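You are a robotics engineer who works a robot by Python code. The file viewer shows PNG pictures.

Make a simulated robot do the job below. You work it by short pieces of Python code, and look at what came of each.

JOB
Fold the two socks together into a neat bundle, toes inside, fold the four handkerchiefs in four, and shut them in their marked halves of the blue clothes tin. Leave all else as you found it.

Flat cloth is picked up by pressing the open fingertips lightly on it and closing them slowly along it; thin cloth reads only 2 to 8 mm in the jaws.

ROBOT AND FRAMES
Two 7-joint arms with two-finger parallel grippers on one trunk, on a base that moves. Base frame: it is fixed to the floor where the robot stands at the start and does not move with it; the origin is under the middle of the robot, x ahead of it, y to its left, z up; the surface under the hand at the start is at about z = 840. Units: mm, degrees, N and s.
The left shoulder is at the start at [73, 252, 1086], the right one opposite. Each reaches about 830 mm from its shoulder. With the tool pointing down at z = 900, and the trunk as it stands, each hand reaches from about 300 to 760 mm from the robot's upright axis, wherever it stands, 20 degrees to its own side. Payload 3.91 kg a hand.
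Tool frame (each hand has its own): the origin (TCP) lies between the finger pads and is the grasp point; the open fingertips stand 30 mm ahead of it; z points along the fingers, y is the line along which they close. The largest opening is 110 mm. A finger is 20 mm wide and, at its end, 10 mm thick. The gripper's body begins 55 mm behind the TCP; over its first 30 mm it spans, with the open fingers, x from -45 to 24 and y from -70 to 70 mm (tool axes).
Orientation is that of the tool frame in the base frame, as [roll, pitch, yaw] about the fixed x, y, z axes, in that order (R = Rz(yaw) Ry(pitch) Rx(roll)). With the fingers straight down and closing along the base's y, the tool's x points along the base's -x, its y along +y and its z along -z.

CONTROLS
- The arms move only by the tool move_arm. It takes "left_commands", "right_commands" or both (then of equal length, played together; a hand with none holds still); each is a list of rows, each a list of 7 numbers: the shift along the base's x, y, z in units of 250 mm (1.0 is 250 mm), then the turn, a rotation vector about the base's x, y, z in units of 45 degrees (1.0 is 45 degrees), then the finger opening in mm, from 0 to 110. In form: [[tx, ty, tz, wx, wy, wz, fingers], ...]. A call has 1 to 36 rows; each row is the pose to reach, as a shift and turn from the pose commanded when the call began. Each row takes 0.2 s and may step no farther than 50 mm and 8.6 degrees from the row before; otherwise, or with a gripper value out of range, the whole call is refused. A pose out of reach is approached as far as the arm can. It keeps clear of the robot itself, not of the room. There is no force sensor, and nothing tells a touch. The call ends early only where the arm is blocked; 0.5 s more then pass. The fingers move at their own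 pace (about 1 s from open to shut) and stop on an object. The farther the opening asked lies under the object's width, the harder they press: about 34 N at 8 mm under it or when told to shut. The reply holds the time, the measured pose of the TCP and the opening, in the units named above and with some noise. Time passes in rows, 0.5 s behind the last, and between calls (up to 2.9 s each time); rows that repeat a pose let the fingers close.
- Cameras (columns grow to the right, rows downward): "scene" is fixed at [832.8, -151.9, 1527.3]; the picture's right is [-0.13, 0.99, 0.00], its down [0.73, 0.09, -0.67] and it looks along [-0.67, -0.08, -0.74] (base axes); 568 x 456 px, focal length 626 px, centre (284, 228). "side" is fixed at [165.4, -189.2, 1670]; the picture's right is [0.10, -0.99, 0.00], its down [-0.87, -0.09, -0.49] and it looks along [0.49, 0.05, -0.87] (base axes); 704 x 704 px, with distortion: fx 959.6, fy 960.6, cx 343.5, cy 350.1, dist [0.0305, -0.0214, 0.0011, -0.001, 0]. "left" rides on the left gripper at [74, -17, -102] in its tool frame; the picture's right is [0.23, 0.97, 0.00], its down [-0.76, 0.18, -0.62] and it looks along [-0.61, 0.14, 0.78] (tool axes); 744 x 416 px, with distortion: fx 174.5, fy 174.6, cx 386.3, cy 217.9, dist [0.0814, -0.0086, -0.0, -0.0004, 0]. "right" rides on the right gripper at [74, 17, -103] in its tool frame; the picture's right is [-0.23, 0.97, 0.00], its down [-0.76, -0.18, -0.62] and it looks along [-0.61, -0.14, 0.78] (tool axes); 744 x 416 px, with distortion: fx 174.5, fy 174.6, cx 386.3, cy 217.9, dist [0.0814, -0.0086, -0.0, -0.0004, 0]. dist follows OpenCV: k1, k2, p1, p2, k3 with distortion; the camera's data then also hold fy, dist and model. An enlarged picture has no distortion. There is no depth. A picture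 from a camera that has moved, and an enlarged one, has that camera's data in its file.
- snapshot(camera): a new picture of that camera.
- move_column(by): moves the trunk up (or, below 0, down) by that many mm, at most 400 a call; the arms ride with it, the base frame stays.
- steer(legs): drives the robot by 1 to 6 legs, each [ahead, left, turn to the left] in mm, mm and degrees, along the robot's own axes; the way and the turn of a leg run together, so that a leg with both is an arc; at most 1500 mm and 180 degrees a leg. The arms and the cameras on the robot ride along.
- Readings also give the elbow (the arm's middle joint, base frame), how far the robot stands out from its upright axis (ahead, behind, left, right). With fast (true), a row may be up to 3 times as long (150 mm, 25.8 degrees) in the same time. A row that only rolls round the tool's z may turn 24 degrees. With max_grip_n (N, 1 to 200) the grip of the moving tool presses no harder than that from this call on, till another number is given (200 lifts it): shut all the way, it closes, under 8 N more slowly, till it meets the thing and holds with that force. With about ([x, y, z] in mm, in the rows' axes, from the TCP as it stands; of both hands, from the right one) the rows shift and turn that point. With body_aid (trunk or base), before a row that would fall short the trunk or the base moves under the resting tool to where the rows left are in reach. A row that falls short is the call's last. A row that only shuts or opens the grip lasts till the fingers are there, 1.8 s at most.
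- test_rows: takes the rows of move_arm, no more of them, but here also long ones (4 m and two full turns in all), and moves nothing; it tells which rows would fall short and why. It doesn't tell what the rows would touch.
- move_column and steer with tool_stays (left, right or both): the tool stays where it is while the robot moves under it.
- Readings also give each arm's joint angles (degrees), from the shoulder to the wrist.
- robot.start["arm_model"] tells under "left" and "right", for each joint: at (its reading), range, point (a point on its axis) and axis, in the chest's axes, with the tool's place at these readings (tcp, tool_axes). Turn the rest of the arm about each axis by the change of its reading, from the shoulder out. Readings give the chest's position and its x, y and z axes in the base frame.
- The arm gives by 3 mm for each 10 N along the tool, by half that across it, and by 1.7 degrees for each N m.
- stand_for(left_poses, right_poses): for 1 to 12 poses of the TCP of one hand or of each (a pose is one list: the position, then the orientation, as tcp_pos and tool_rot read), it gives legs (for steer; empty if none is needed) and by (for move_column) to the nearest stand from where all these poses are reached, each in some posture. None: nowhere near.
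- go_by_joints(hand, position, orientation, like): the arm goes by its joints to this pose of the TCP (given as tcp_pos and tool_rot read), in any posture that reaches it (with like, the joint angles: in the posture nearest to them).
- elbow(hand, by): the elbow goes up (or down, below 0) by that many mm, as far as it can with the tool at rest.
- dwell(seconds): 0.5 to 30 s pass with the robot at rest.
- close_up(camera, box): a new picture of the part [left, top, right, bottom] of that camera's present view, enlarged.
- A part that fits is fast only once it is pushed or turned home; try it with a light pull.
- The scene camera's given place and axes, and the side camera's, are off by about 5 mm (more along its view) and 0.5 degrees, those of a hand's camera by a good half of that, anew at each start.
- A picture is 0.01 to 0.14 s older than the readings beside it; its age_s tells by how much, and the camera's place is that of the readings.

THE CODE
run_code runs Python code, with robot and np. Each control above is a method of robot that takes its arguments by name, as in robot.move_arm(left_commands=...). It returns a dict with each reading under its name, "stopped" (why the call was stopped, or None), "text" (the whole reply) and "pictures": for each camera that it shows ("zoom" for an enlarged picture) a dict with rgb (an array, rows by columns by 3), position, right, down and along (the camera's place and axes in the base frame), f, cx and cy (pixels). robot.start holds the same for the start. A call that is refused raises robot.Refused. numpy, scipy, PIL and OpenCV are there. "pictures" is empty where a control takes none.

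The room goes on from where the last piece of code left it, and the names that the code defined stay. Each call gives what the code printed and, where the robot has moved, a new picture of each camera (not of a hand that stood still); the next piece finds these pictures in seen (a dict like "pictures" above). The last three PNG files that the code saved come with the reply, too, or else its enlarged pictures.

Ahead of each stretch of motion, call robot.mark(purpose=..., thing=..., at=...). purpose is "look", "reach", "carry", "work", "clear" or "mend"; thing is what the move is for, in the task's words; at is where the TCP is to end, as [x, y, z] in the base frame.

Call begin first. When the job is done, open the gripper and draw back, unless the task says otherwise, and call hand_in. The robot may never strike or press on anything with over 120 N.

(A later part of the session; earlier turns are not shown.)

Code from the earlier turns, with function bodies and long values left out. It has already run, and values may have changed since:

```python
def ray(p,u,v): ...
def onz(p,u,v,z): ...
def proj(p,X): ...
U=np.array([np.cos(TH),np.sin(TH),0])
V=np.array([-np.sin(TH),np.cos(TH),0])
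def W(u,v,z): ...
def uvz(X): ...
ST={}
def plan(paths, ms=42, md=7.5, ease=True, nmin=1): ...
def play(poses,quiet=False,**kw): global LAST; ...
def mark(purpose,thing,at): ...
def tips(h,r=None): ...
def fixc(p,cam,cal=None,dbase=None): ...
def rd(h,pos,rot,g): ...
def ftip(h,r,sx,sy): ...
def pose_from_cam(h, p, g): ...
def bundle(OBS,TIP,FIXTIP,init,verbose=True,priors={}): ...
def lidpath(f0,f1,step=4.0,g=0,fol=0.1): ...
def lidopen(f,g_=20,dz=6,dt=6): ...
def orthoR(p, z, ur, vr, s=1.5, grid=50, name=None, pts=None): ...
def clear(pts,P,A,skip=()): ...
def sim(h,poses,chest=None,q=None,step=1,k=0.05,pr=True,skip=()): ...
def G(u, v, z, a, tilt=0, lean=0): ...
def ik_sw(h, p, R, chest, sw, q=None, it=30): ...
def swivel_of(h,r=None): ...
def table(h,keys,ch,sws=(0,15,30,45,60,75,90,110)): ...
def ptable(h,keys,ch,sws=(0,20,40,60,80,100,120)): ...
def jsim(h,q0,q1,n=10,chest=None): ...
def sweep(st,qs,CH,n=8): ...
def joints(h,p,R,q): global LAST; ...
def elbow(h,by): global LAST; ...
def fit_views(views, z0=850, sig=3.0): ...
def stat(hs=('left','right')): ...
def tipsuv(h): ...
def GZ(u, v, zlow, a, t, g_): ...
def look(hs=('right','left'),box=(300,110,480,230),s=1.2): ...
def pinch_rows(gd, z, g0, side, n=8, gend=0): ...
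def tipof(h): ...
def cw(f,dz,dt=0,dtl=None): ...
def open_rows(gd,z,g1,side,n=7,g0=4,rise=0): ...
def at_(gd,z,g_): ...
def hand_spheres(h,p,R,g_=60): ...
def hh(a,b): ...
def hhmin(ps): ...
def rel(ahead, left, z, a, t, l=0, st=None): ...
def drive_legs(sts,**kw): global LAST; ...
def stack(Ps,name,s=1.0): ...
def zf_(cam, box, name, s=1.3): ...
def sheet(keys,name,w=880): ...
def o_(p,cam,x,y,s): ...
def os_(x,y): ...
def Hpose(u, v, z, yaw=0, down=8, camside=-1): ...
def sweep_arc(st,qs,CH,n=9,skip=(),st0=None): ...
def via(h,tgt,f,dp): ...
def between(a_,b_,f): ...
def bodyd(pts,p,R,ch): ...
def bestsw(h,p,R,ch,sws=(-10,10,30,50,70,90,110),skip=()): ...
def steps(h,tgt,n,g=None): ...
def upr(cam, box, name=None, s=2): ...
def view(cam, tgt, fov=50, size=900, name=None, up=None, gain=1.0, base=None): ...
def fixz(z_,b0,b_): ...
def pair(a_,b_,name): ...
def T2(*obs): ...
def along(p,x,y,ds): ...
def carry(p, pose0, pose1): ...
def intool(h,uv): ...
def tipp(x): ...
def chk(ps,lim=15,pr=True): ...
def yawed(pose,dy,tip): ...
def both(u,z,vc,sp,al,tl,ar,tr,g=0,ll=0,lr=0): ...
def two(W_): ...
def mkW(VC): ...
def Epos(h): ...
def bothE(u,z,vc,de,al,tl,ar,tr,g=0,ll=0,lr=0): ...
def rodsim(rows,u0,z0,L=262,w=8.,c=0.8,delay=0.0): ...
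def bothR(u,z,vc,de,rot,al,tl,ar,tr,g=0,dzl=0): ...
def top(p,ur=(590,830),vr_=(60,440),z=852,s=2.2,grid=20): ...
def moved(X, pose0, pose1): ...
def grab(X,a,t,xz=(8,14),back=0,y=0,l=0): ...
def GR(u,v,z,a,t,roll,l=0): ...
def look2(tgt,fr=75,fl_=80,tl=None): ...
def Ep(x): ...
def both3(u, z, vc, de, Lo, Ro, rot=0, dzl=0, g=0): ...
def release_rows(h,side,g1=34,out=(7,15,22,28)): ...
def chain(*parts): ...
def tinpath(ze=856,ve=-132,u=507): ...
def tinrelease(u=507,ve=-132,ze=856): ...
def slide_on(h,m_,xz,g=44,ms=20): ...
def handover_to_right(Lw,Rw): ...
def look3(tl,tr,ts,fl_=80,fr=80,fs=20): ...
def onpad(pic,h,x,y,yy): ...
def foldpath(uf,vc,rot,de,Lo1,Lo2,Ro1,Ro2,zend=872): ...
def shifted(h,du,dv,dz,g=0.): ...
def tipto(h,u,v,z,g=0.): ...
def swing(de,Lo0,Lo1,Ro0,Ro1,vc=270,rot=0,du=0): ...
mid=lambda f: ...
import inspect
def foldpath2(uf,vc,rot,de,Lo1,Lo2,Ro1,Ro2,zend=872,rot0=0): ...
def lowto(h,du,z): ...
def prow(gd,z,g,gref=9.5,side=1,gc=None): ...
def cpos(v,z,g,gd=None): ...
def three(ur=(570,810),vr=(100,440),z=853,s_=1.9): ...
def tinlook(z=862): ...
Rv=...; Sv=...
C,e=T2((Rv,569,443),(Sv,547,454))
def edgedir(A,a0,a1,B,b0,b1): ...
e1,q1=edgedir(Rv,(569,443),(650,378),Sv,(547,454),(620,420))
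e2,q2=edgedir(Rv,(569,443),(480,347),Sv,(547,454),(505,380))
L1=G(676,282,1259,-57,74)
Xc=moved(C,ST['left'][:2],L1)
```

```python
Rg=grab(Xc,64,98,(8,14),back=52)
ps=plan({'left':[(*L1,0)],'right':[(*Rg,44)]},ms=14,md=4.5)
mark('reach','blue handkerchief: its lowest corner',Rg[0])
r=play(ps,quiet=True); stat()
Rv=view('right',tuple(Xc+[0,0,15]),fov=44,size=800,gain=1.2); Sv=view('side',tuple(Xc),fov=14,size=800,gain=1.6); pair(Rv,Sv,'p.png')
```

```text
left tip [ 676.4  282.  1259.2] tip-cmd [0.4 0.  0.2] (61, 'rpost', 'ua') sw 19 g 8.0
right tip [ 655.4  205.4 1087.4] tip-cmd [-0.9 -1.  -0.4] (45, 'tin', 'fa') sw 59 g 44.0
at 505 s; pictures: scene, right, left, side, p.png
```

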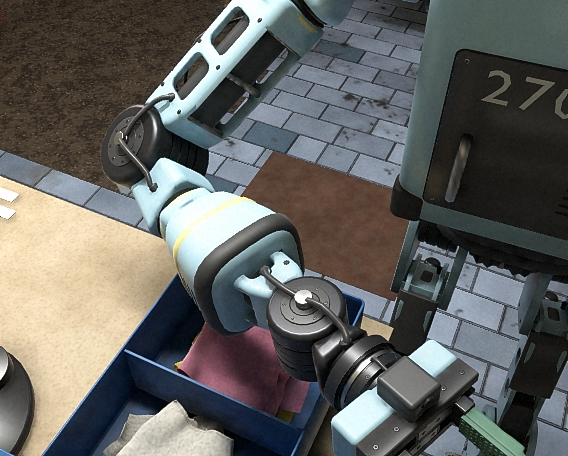

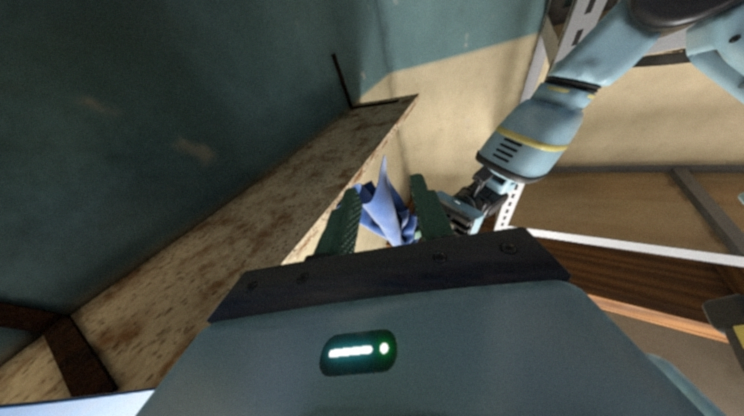

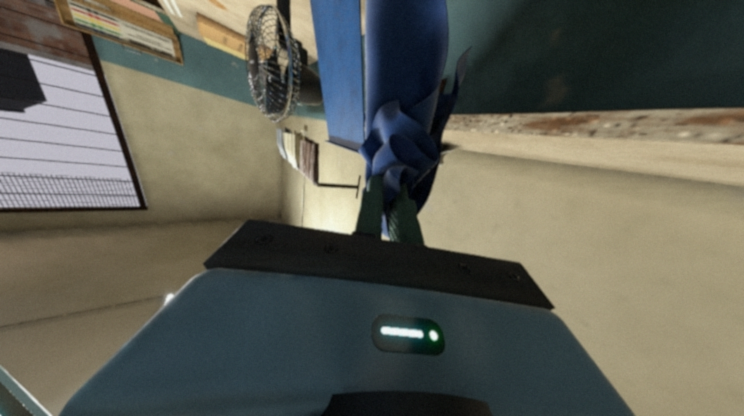

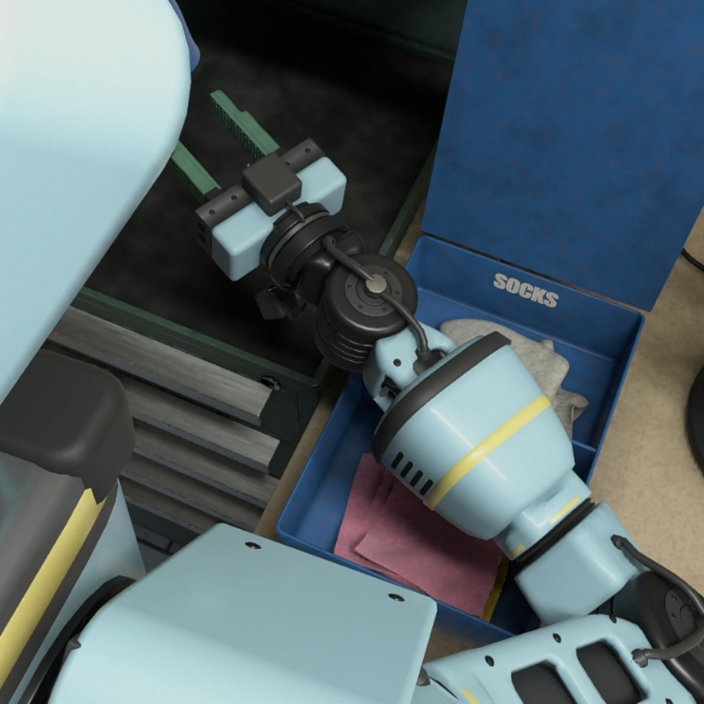

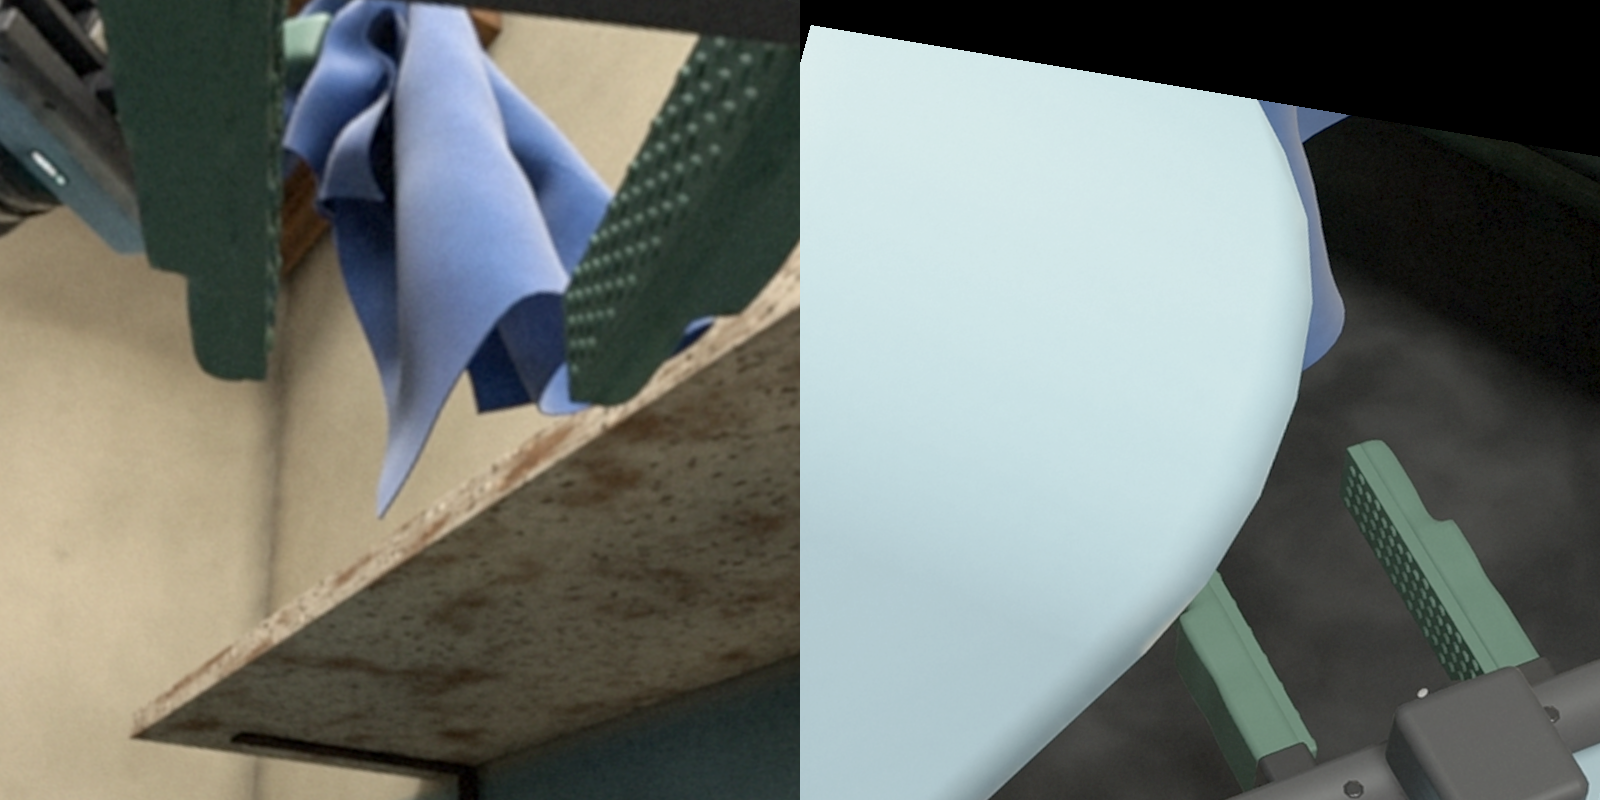

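```python
def nearray(pic,x,y,X):
    o,d=ray(pic,x,y); d=d/np.linalg.norm(d); return uvz(o+d*((W(*X)-o)@d))
C1=uvz(onz(Rv,381,518,1085)); C2=nearray(Rv,381,518,Xc); print(C1.round(1),C2.round(1),intool('right',C1),intool('right',C2))
s_=robot.snapshot(camera='scene')['pictures']['scene']; print(proj(s_,W(*C2)[None]))
l_=robot.snapshot(camera='left')['pictures']['left']; print(proj(l_,W(*C2)[None]))
```

```text
[ 680.9  259.4 1085. ] [ 671.8  244.7 1076.5] [10.9  1.1 87.4] [16.9  2.9 69.2]
[[580.3 595.4]]
[[ 411.3 -175.7]]
at 506 s; pictures: none, as the robot has not moved
```

```python
d_=ST['right'][1].apply([-3,-6,-48]); L2=(ST['left'][0]+d_,ST['left'][1],0)
ps=plan({'left':[L2]},ms=10)
if chk(ps,lim=10):
    r=play(ps,quiet=True); stat()
    Xc=(C1+C2)/2+uvz(W(0,0,0)+d_)
    Rv=view('right',tuple(Xc+[0,0,5]),fov=44,size=800,gain=1.2); Sv=view('side',tuple(Xc),fov=12,size=800,gain=1.6); pair(Rv,Sv,'p.png')
```

```text
left clear (63, 'rpost', 'ua', 0) margin 22 err 0.0 body 225 q [ 52.  13. -15. 122.  62. -81.  -4.] elb [ 428.  504. 1045.]
rows 6 hand-hand 147
left tip [ 661.3  236.9 1255.3] tip-cmd [1.  0.6 0. ] (84, 'rpost', 'ua') sw 19 g 8.0
right tip [ 655.4  205.6 1087.5] tip-cmd [-0.9 -0.8 -0.3] (45, 'tin', 'fa') sw 59 g 44.0
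at 508 s; pictures: scene, left, side, p.png
```

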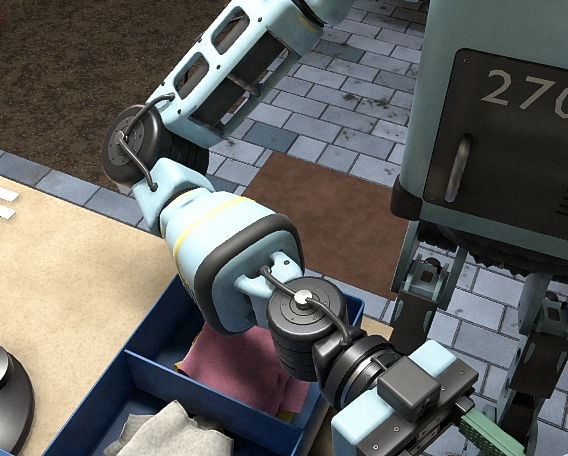

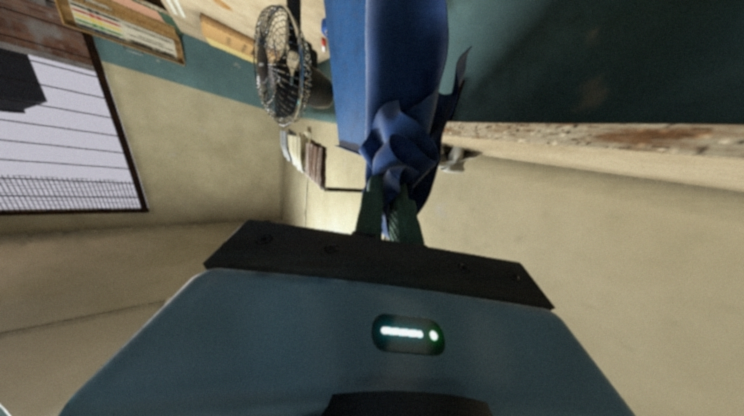

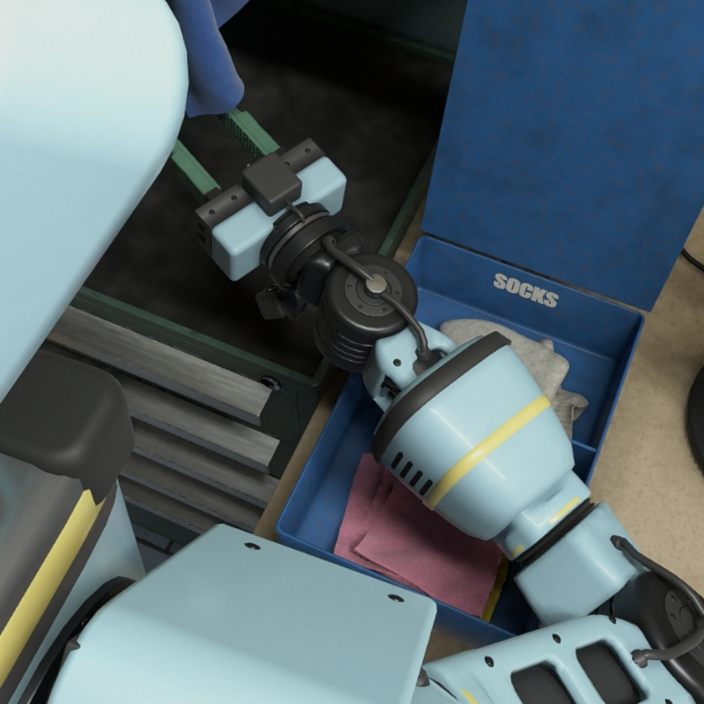

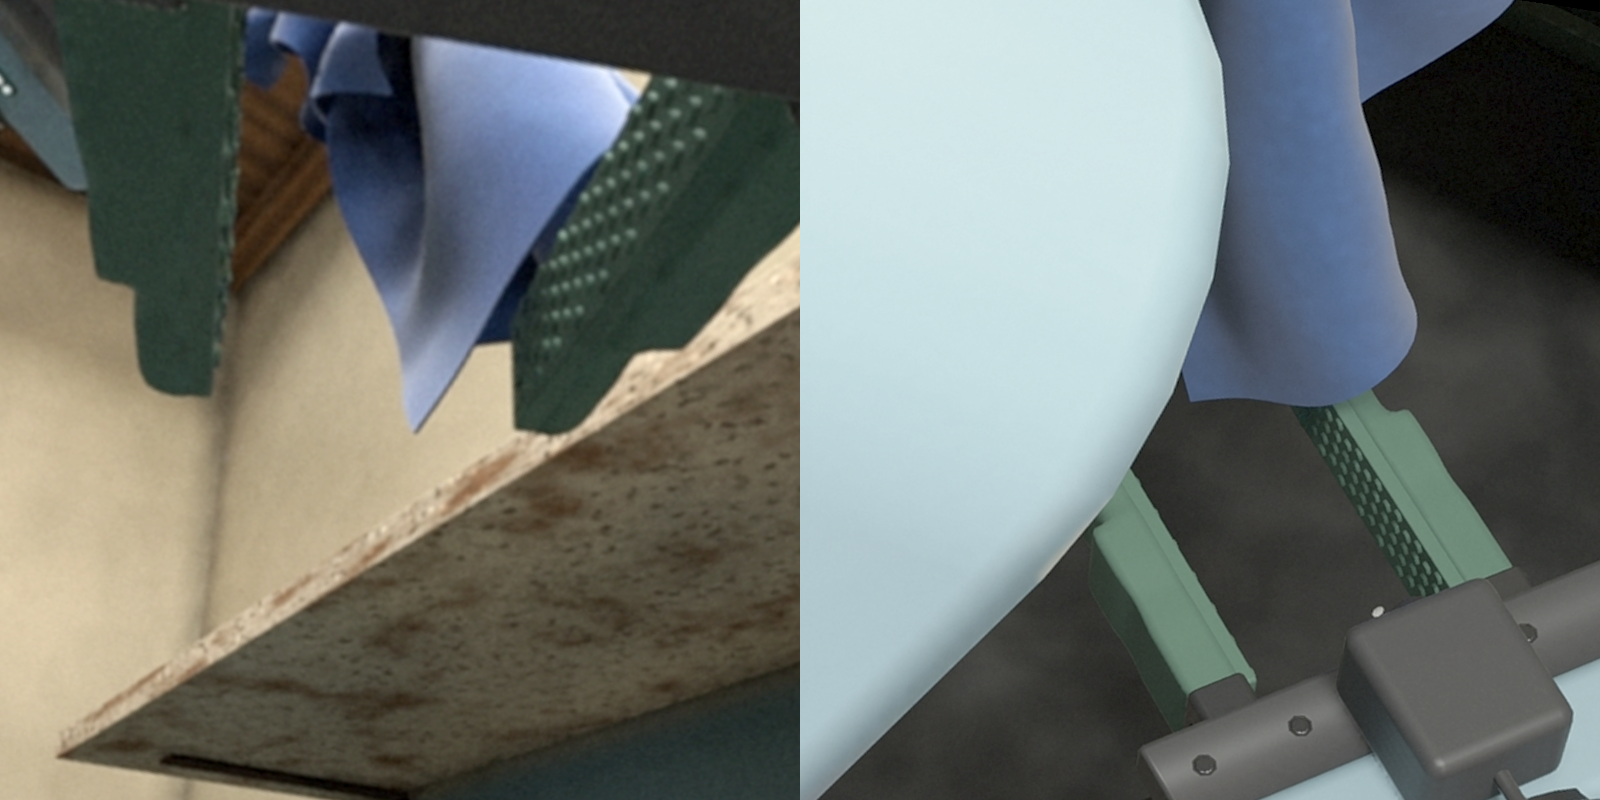

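```python
C,e=T2((Rv,416,433),(Sv,391,402)); print(C,e,intool('right',C))
p_,R_,_=ST['right']
for q_ in ([-10,-22,30],[-10,-22,-50],[10,22,-30],[-10,22,30],[-10,-36,9]):
    print(q_,proj(Sv,(p_+R_.apply(q_))[None]).round(),proj(Rv,(p_+R_.apply(q_))[None]).round())
for q_ in ([10,-22,30],[10,22,30]): print(q_,proj(Rv,(p_+R_.apply(q_))[None]).round())
```

```text
[ 661.5  206.7 1076. ] [2.1, 2.1] [12.  -4.5 30.9]
[-10, -22, 30] [[483. 314.]] [[511. 321.]]
[-10, -22, -50] [[668. 605.]] [[ 757. -112.]]
[10, 22, -30] [[420. 659.]] [[248. 131.]]
[-10, 22, 30] [[295. 383.]] [[241. 288.]]
[-10, -36, 9] [[589. 365.]] [[643. 261.]]
[10, -22, 30] [[514. 432.]]
[10, 22, 30] [[228. 403.]]
at 508 s; pictures: none, as the robot has not moved
```

```python
m_=intool('right',C); p_,R_,_=ST['right']; fin=p_+R_.apply([m_[0]-6,m_[1],m_[2]-18])
rows=[(p_+(fin-p_)*0.5,R_,44.),(fin,R_,40.),(fin,R_,28.),(fin,R_,12.),(fin,R_,0.)]
mark('reach','blue handkerchief: take the lowest corner',fin)
r=play({'right':rows},quiet=True,max_grip_n=25); stat()
Rv=view('right',tuple(C+[0,0,10]),fov=44,size=800,gain=1.2); Sv=view('side',tuple(C),fov=12,size=800,gain=1.6); pair(Rv,Sv,'p.png')
```

```text
left tip [ 661.5  236.7 1255.3] tip-cmd [1.1 0.5 0. ] (84, 'rpost', 'ua') sw 19 g 8.0
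right tip [ 665.6  216.4 1083.5] tip-cmd [-0.7 -0.3 -0.2] (41, 'tin', 'fa') sw 57 g 1.7
at 511 s; pictures: scene, right, side, p.png
```

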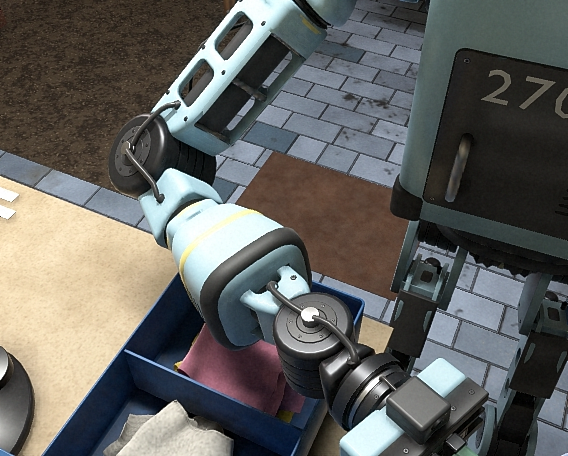

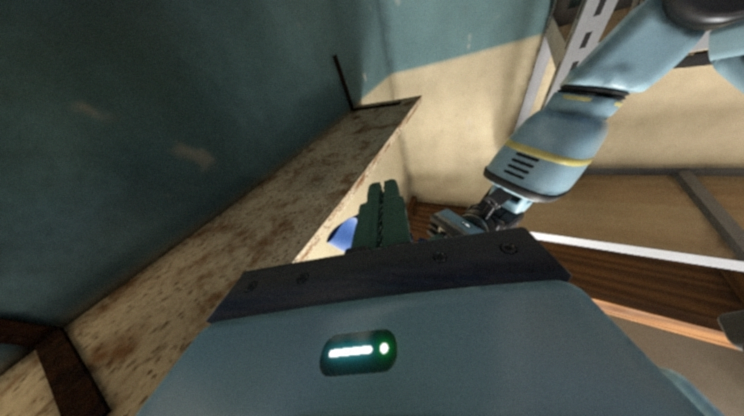

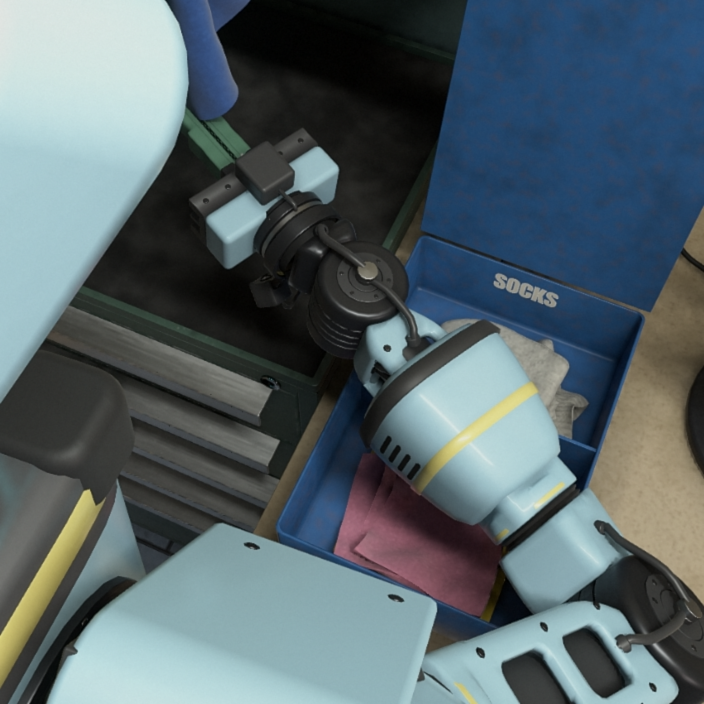

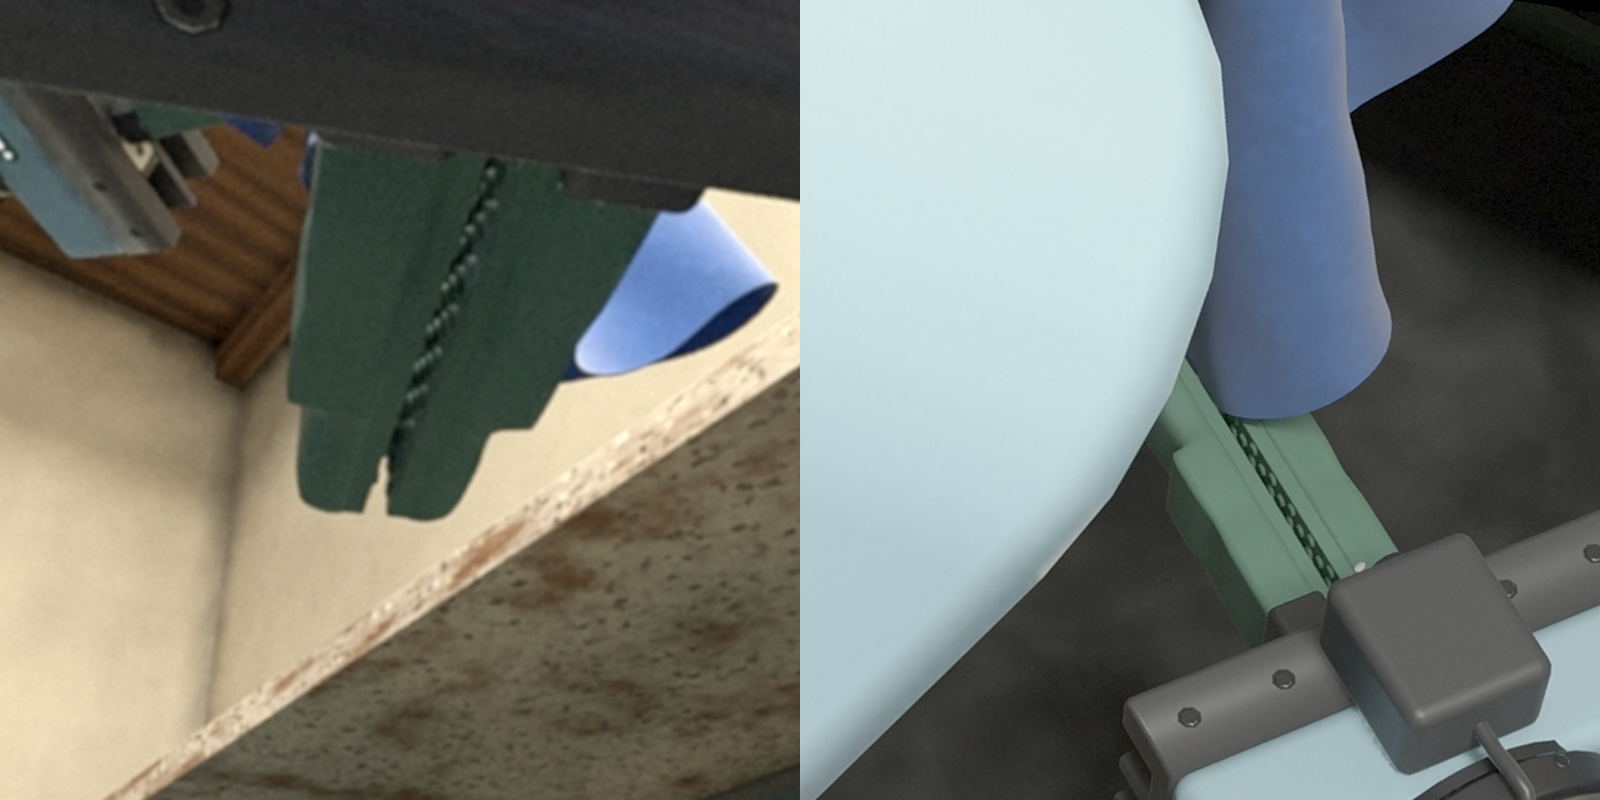

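```python
Lw=[(*G(665,285,1235,-54,77),0),(*G(668,335,1200,-50,80),0),(*G(665,350,1175,-48,82),0)]
Rw=[(*GR(680,205,1125,50,92,-18),0),(*GR(695,200,1180,33,83,-48),0),(*GR(705,205,1225,22,78,-70),0)]
ps=handover_to_right(Lw,Rw)
if chk(ps,lim=10):
    mark('work','blue handkerchief: let it hang from one corner',ps['right'][-1][0])
    r=play(ps,quiet=True); stat()
    Lv,Rv,Sv=look3((712,240,1110),(722,228,1170),(712,228,1090),fl_=90,fr=100,fs=26)
```

```text
left clear (29, 'rb3', 'fa', 17) margin 19 err 0.0 body 189 q [ 11.  17.  10. 118.  84. -64. -49.] elb [229. 522. 945.]
right clear (54, 'tin', 'fa', 0) margin 16 err 0.0 body 180 q [114.  18. -94. 117.  28. -86.  16.] elb [ 541. -136. 1350.]
rows 21 hand-hand 94
left tip [ 640.9  385.5 1075.8] tip-cmd [0.9 0.5 0.8] (39, 'rpost', 'fa') sw 18 g 44.0
right tip [ 711.3  224.4 1270. ] tip-cmd [-0.7 -0.6 -0. ] (125, 'fan', 'ua') sw 104 g 1.7
at 518 s; pictures: scene, right, left, side, p.png, s.png
```

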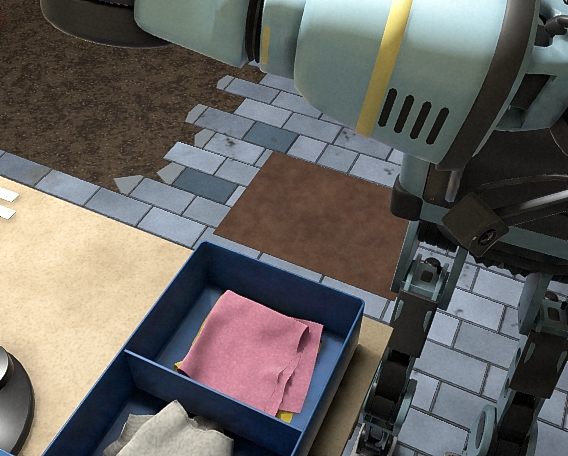

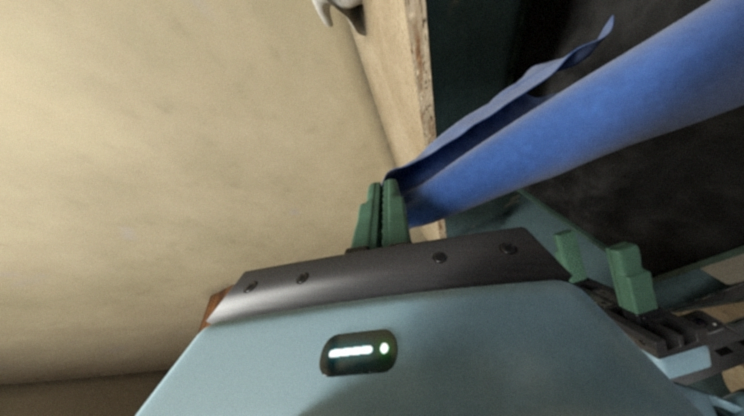

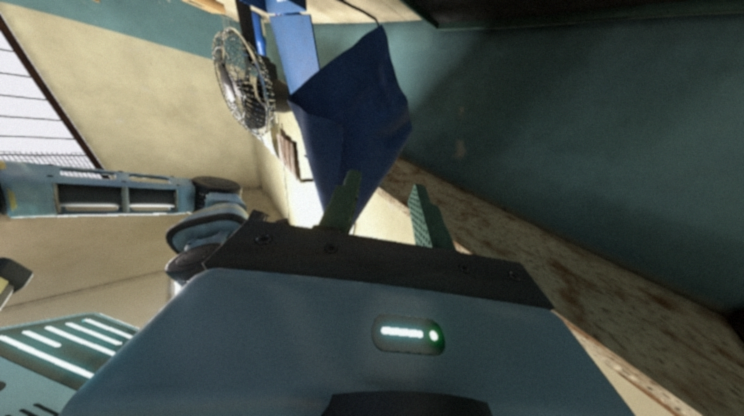

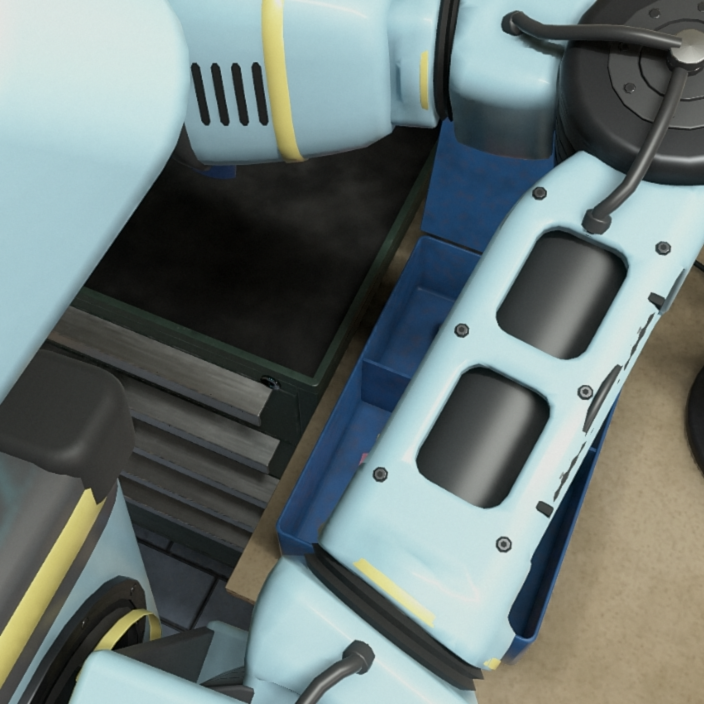

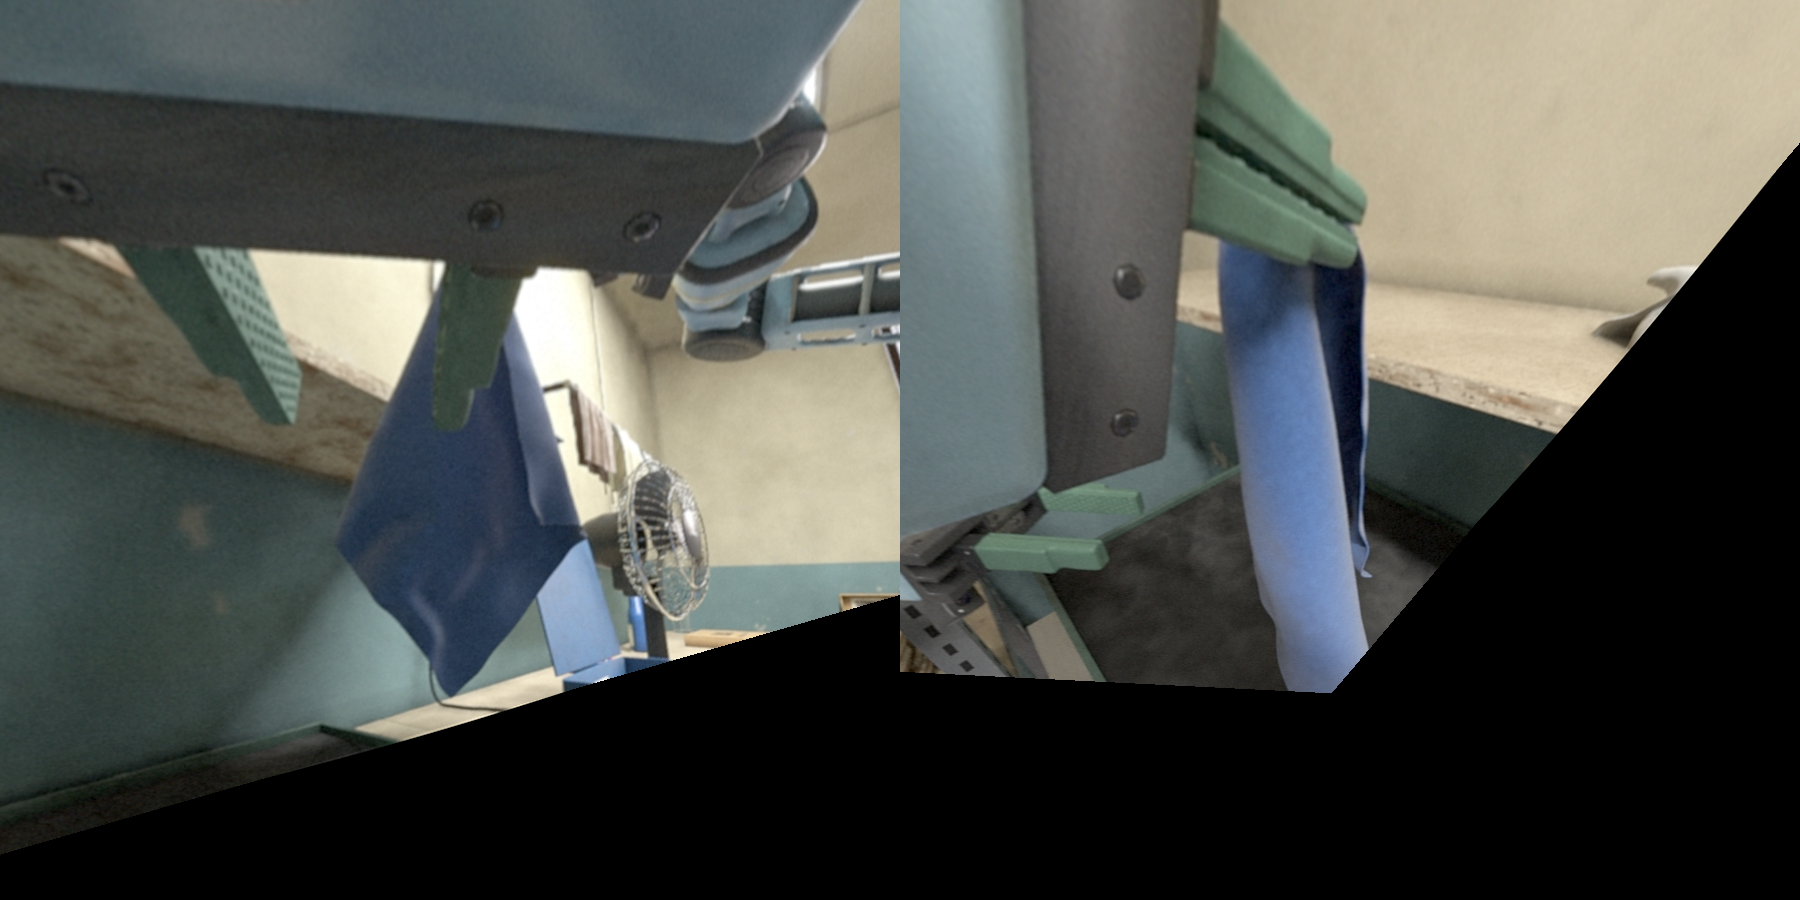

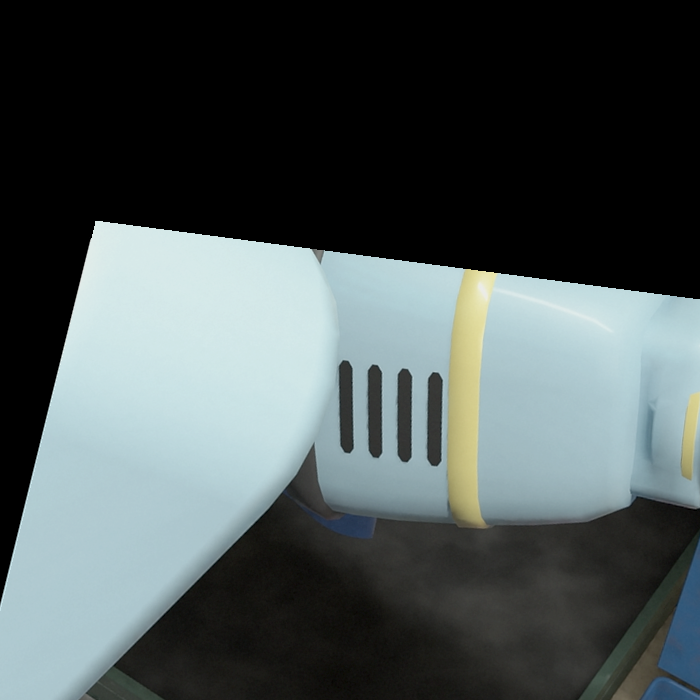

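```python
Lv=view('left',(672,225,1050),fov=40,size=900,gain=2.2); Rv=view('right',(672,235,1040),fov=36,size=900,gain=1.3); pair(Lv,Rv,'p.png')
Sv=view('side',(672,225,1030),fov=10,size=800,gain=2.0,name='s.png')
```

```text
at 523 s; pictures: p.png, s.png
```

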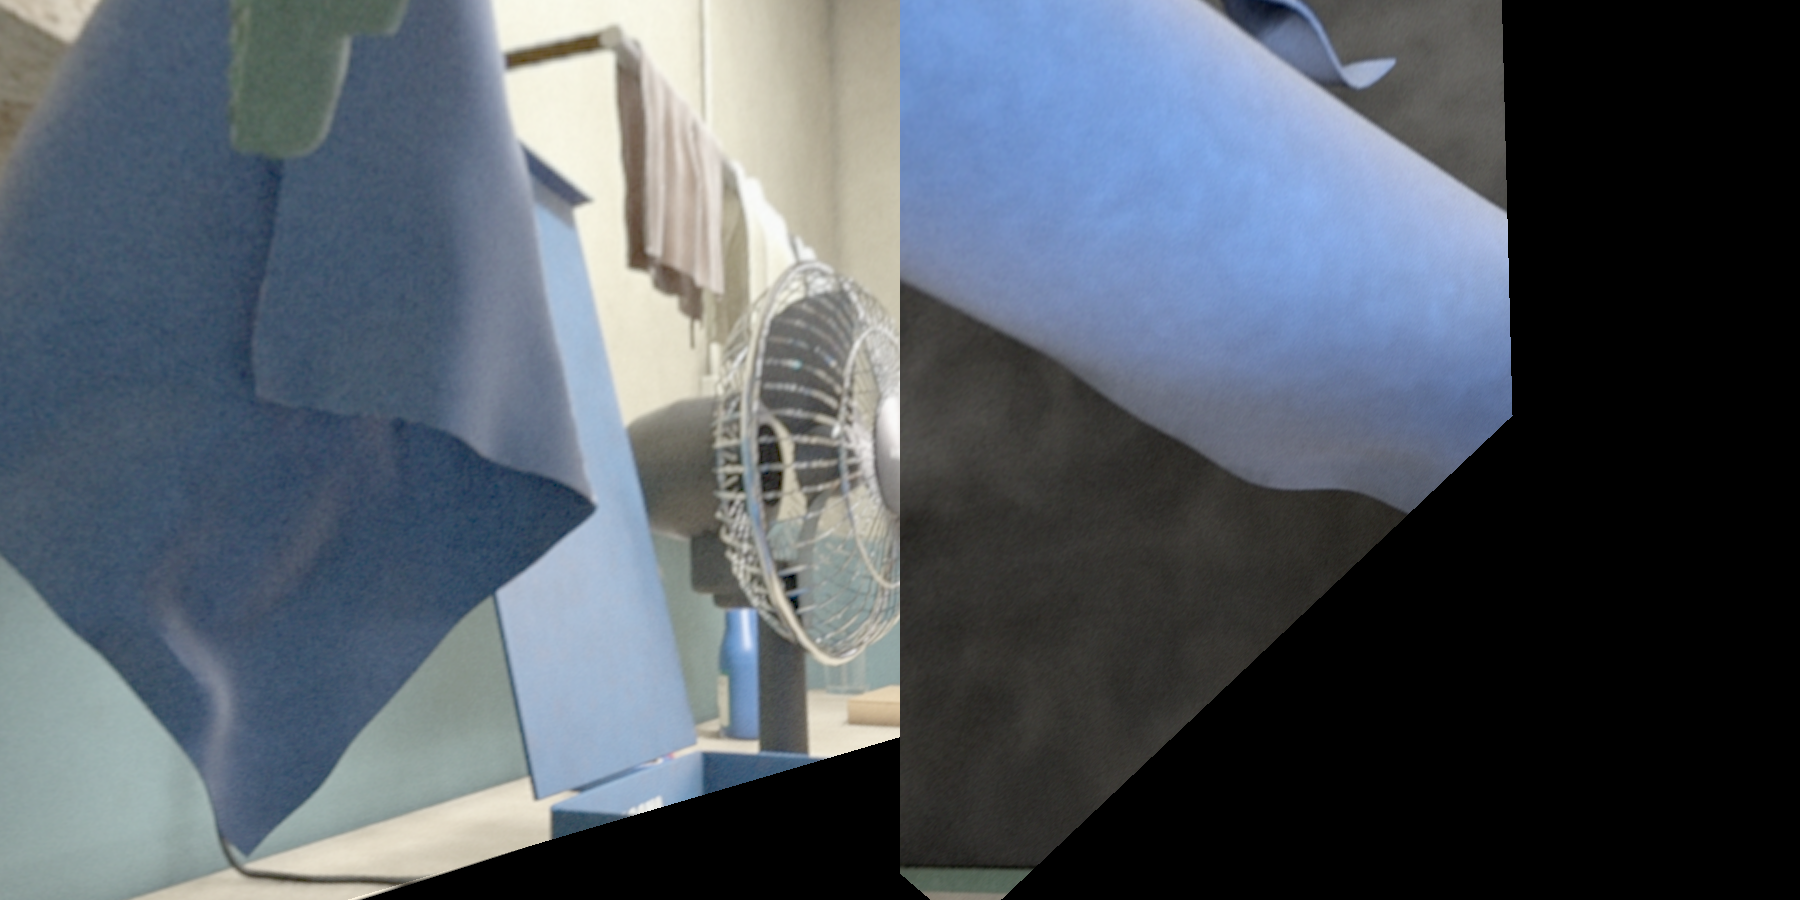

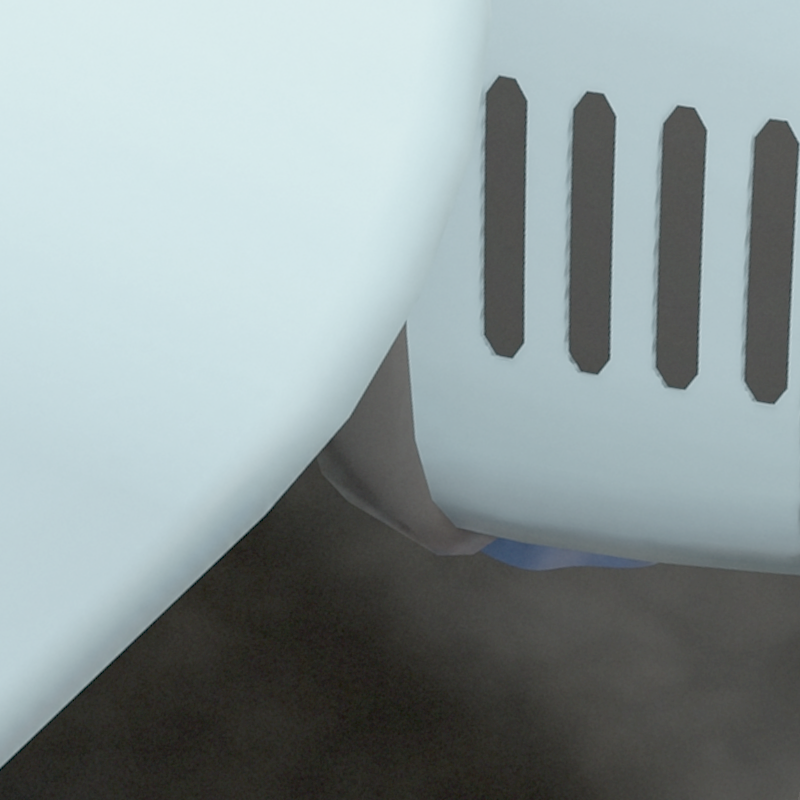

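```python
LvA=Lv; RA=tuple(ST['right'])
print(nearray(Lv,257,400,(690,240,1030)).round())
for aR,uR in ((58,700),(65,700)):
    R1=GR(uR,235,1295,aR,76,-80); L1=G(655,372,1062,-70,90)
    ps=plan({'left':[(*L1,40)],'right':[(*R1,0)]},ms=16,md=5); print(chk(ps,lim=10))
```

```text
[ 704.  257. 1060.]
left clear (19, 'rpost', 'fa', 9) margin 27 err 0.0 body 188 q [ 23.  18.   6.  97. 102. -79. -65.] elb [291. 531. 963.]
right clear (95, 'lid7', 'hand', 9) margin 24 err 0.0 body 181 q [ 119.   37. -100.  114.   45.  -23.  -14.] elb [ 501. -242. 1360.]
rows 10 hand-hand 205
True
left clear (19, 'rpost', 'fa', 10) margin 27 err 0.0 body 188 q [ 23.  18.   6.  97. 102. -79. -65.] elb [291. 531. 963.]
right clear (82, 'lid7', 'hand', 10) margin 24 err 0.0 body 181 q [ 127.   36. -110.  110.   54.   -8.  -21.] elb [ 490. -240. 1388.]
rows 11 hand-hand 205
True
at 523 s; pictures: none, as the robot has not moved
```

```python
for px,X_ in (((245,855),(712,235,930)),((596,505),(655,215,1030)),((257,400),(700,250,1060)),((280,165),(705,245,1130))):
    o_,d_=ray(Lv,*px); d_=d_/np.linalg.norm(d_)
    print(px,[uvz(o_+d_*t_).round() for t_ in (240,270,300,330)])
print(uvz(Ep(ST['right'][:2])), uvz(Lv['position']))
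Lw_=view('left',(712,240,1090),fov=75,size=1000,gain=2.2,name='p.png')
```

```text
(245, 855) [array([679., 293., 968.]), array([696., 269., 963.]), array([714., 245., 957.]), array([732., 222., 952.])]
(596, 505) [array([ 623.,  258., 1032.]), array([ 633.,  230., 1035.]), array([ 644.,  202., 1037.]), array([ 655.,  174., 1040.])]
(257, 400) [array([ 679.,  292., 1052.]), array([ 696.,  268., 1057.]), array([ 714.,  244., 1062.]), array([ 732.,  221., 1067.])]
(280, 165) [array([ 669.,  299., 1095.]), array([ 685.,  276., 1105.]), array([ 702.,  253., 1116.]), array([ 718.,  231., 1126.])]
[ 694.9  230.6 1275.6] [ 536.9  481.2 1011.9]
at 523 s; pictures: p.png
```

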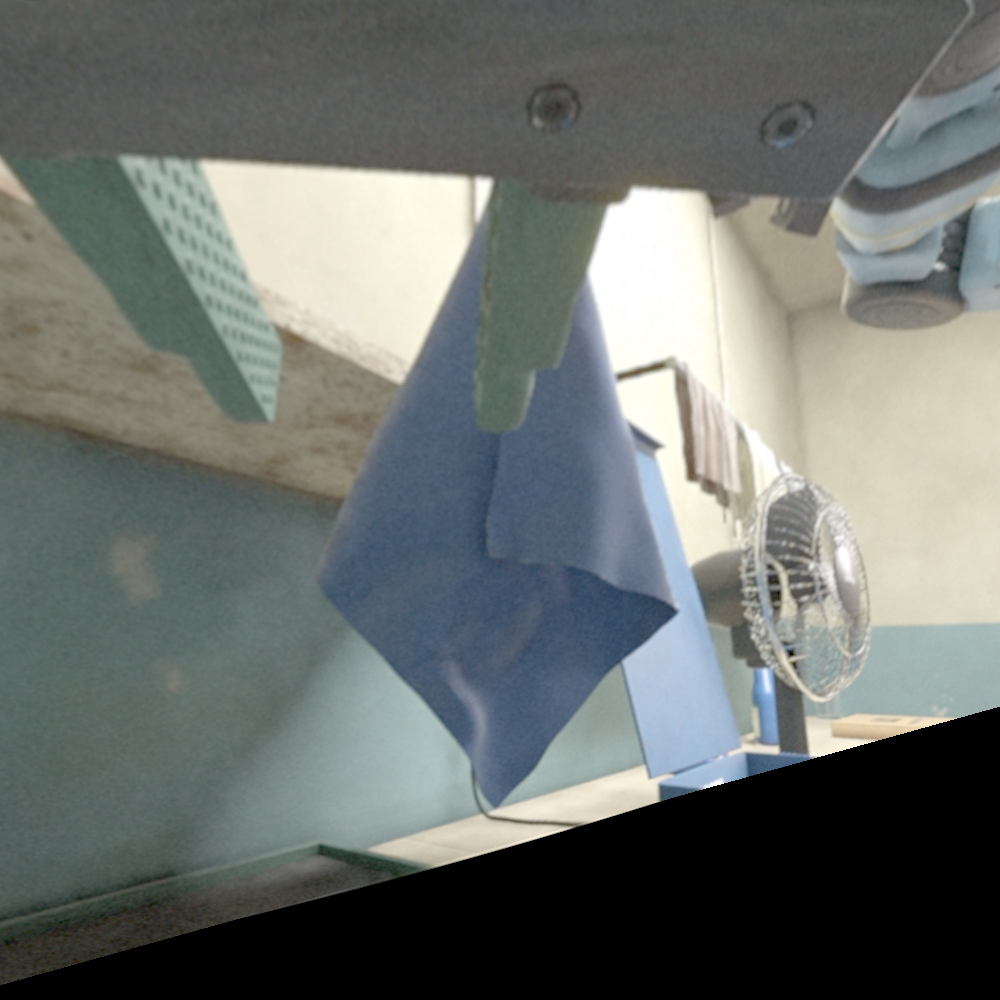

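```python
LvA=Lv; pxA=(257,400)
R1=GR(700,235,1288,63,76,-80); Xc=moved((705,255,1060),RA[:2],R1); print(Xc)
L1=grab(Xc,-72,92,(3,11),back=85)
ps=plan({'left':[(*L1,36)],'right':[(*R1,0)]},ms=14,md=4)
if chk(ps,lim=10):
    mark('reach','blue handkerchief: its side corner',L1[0])
    r=play(ps,quiet=True); stat()
    Lv=view('left',tuple(Xc),fov=44,size=900,gain=2.2); Rv=view('right',tuple(Xc),fov=50,size=900,gain=1.3); pair(Lv,Rv,'p.png')
    Sv=view('side',tuple(Xc),fov=14,size=800,gain=2.0,name='s.png')
```

```text
[ 673.   249.9 1078. ]
left clear (40, 'rpost', 'fa', 0) margin 26 err 0.0 body 171 q [ 24.  13.   1. 101.  99. -75. -62.] elb [299. 503. 956.]
right clear (82, 'lid7', 'hand', 12) margin 24 err 0.0 body 181 q [ 123.   37. -106.  112.   48.  -13.  -18.] elb [ 496. -243. 1372.]
rows 13 hand-hand 186
left tip [ 654.3  312.5 1078.8] tip-cmd [ 1.7 -0.2  0.1] (66, 'rpost', 'fa') sw 14 g 36.0
right tip [ 700.2  234.6 1287.6] tip-cmd [ 0.2 -0.4 -0.4] (81, 'lid7', 'hand') sw 106 g 1.7
at 529 s; pictures: scene, right, left, side, p.png, s.png
```

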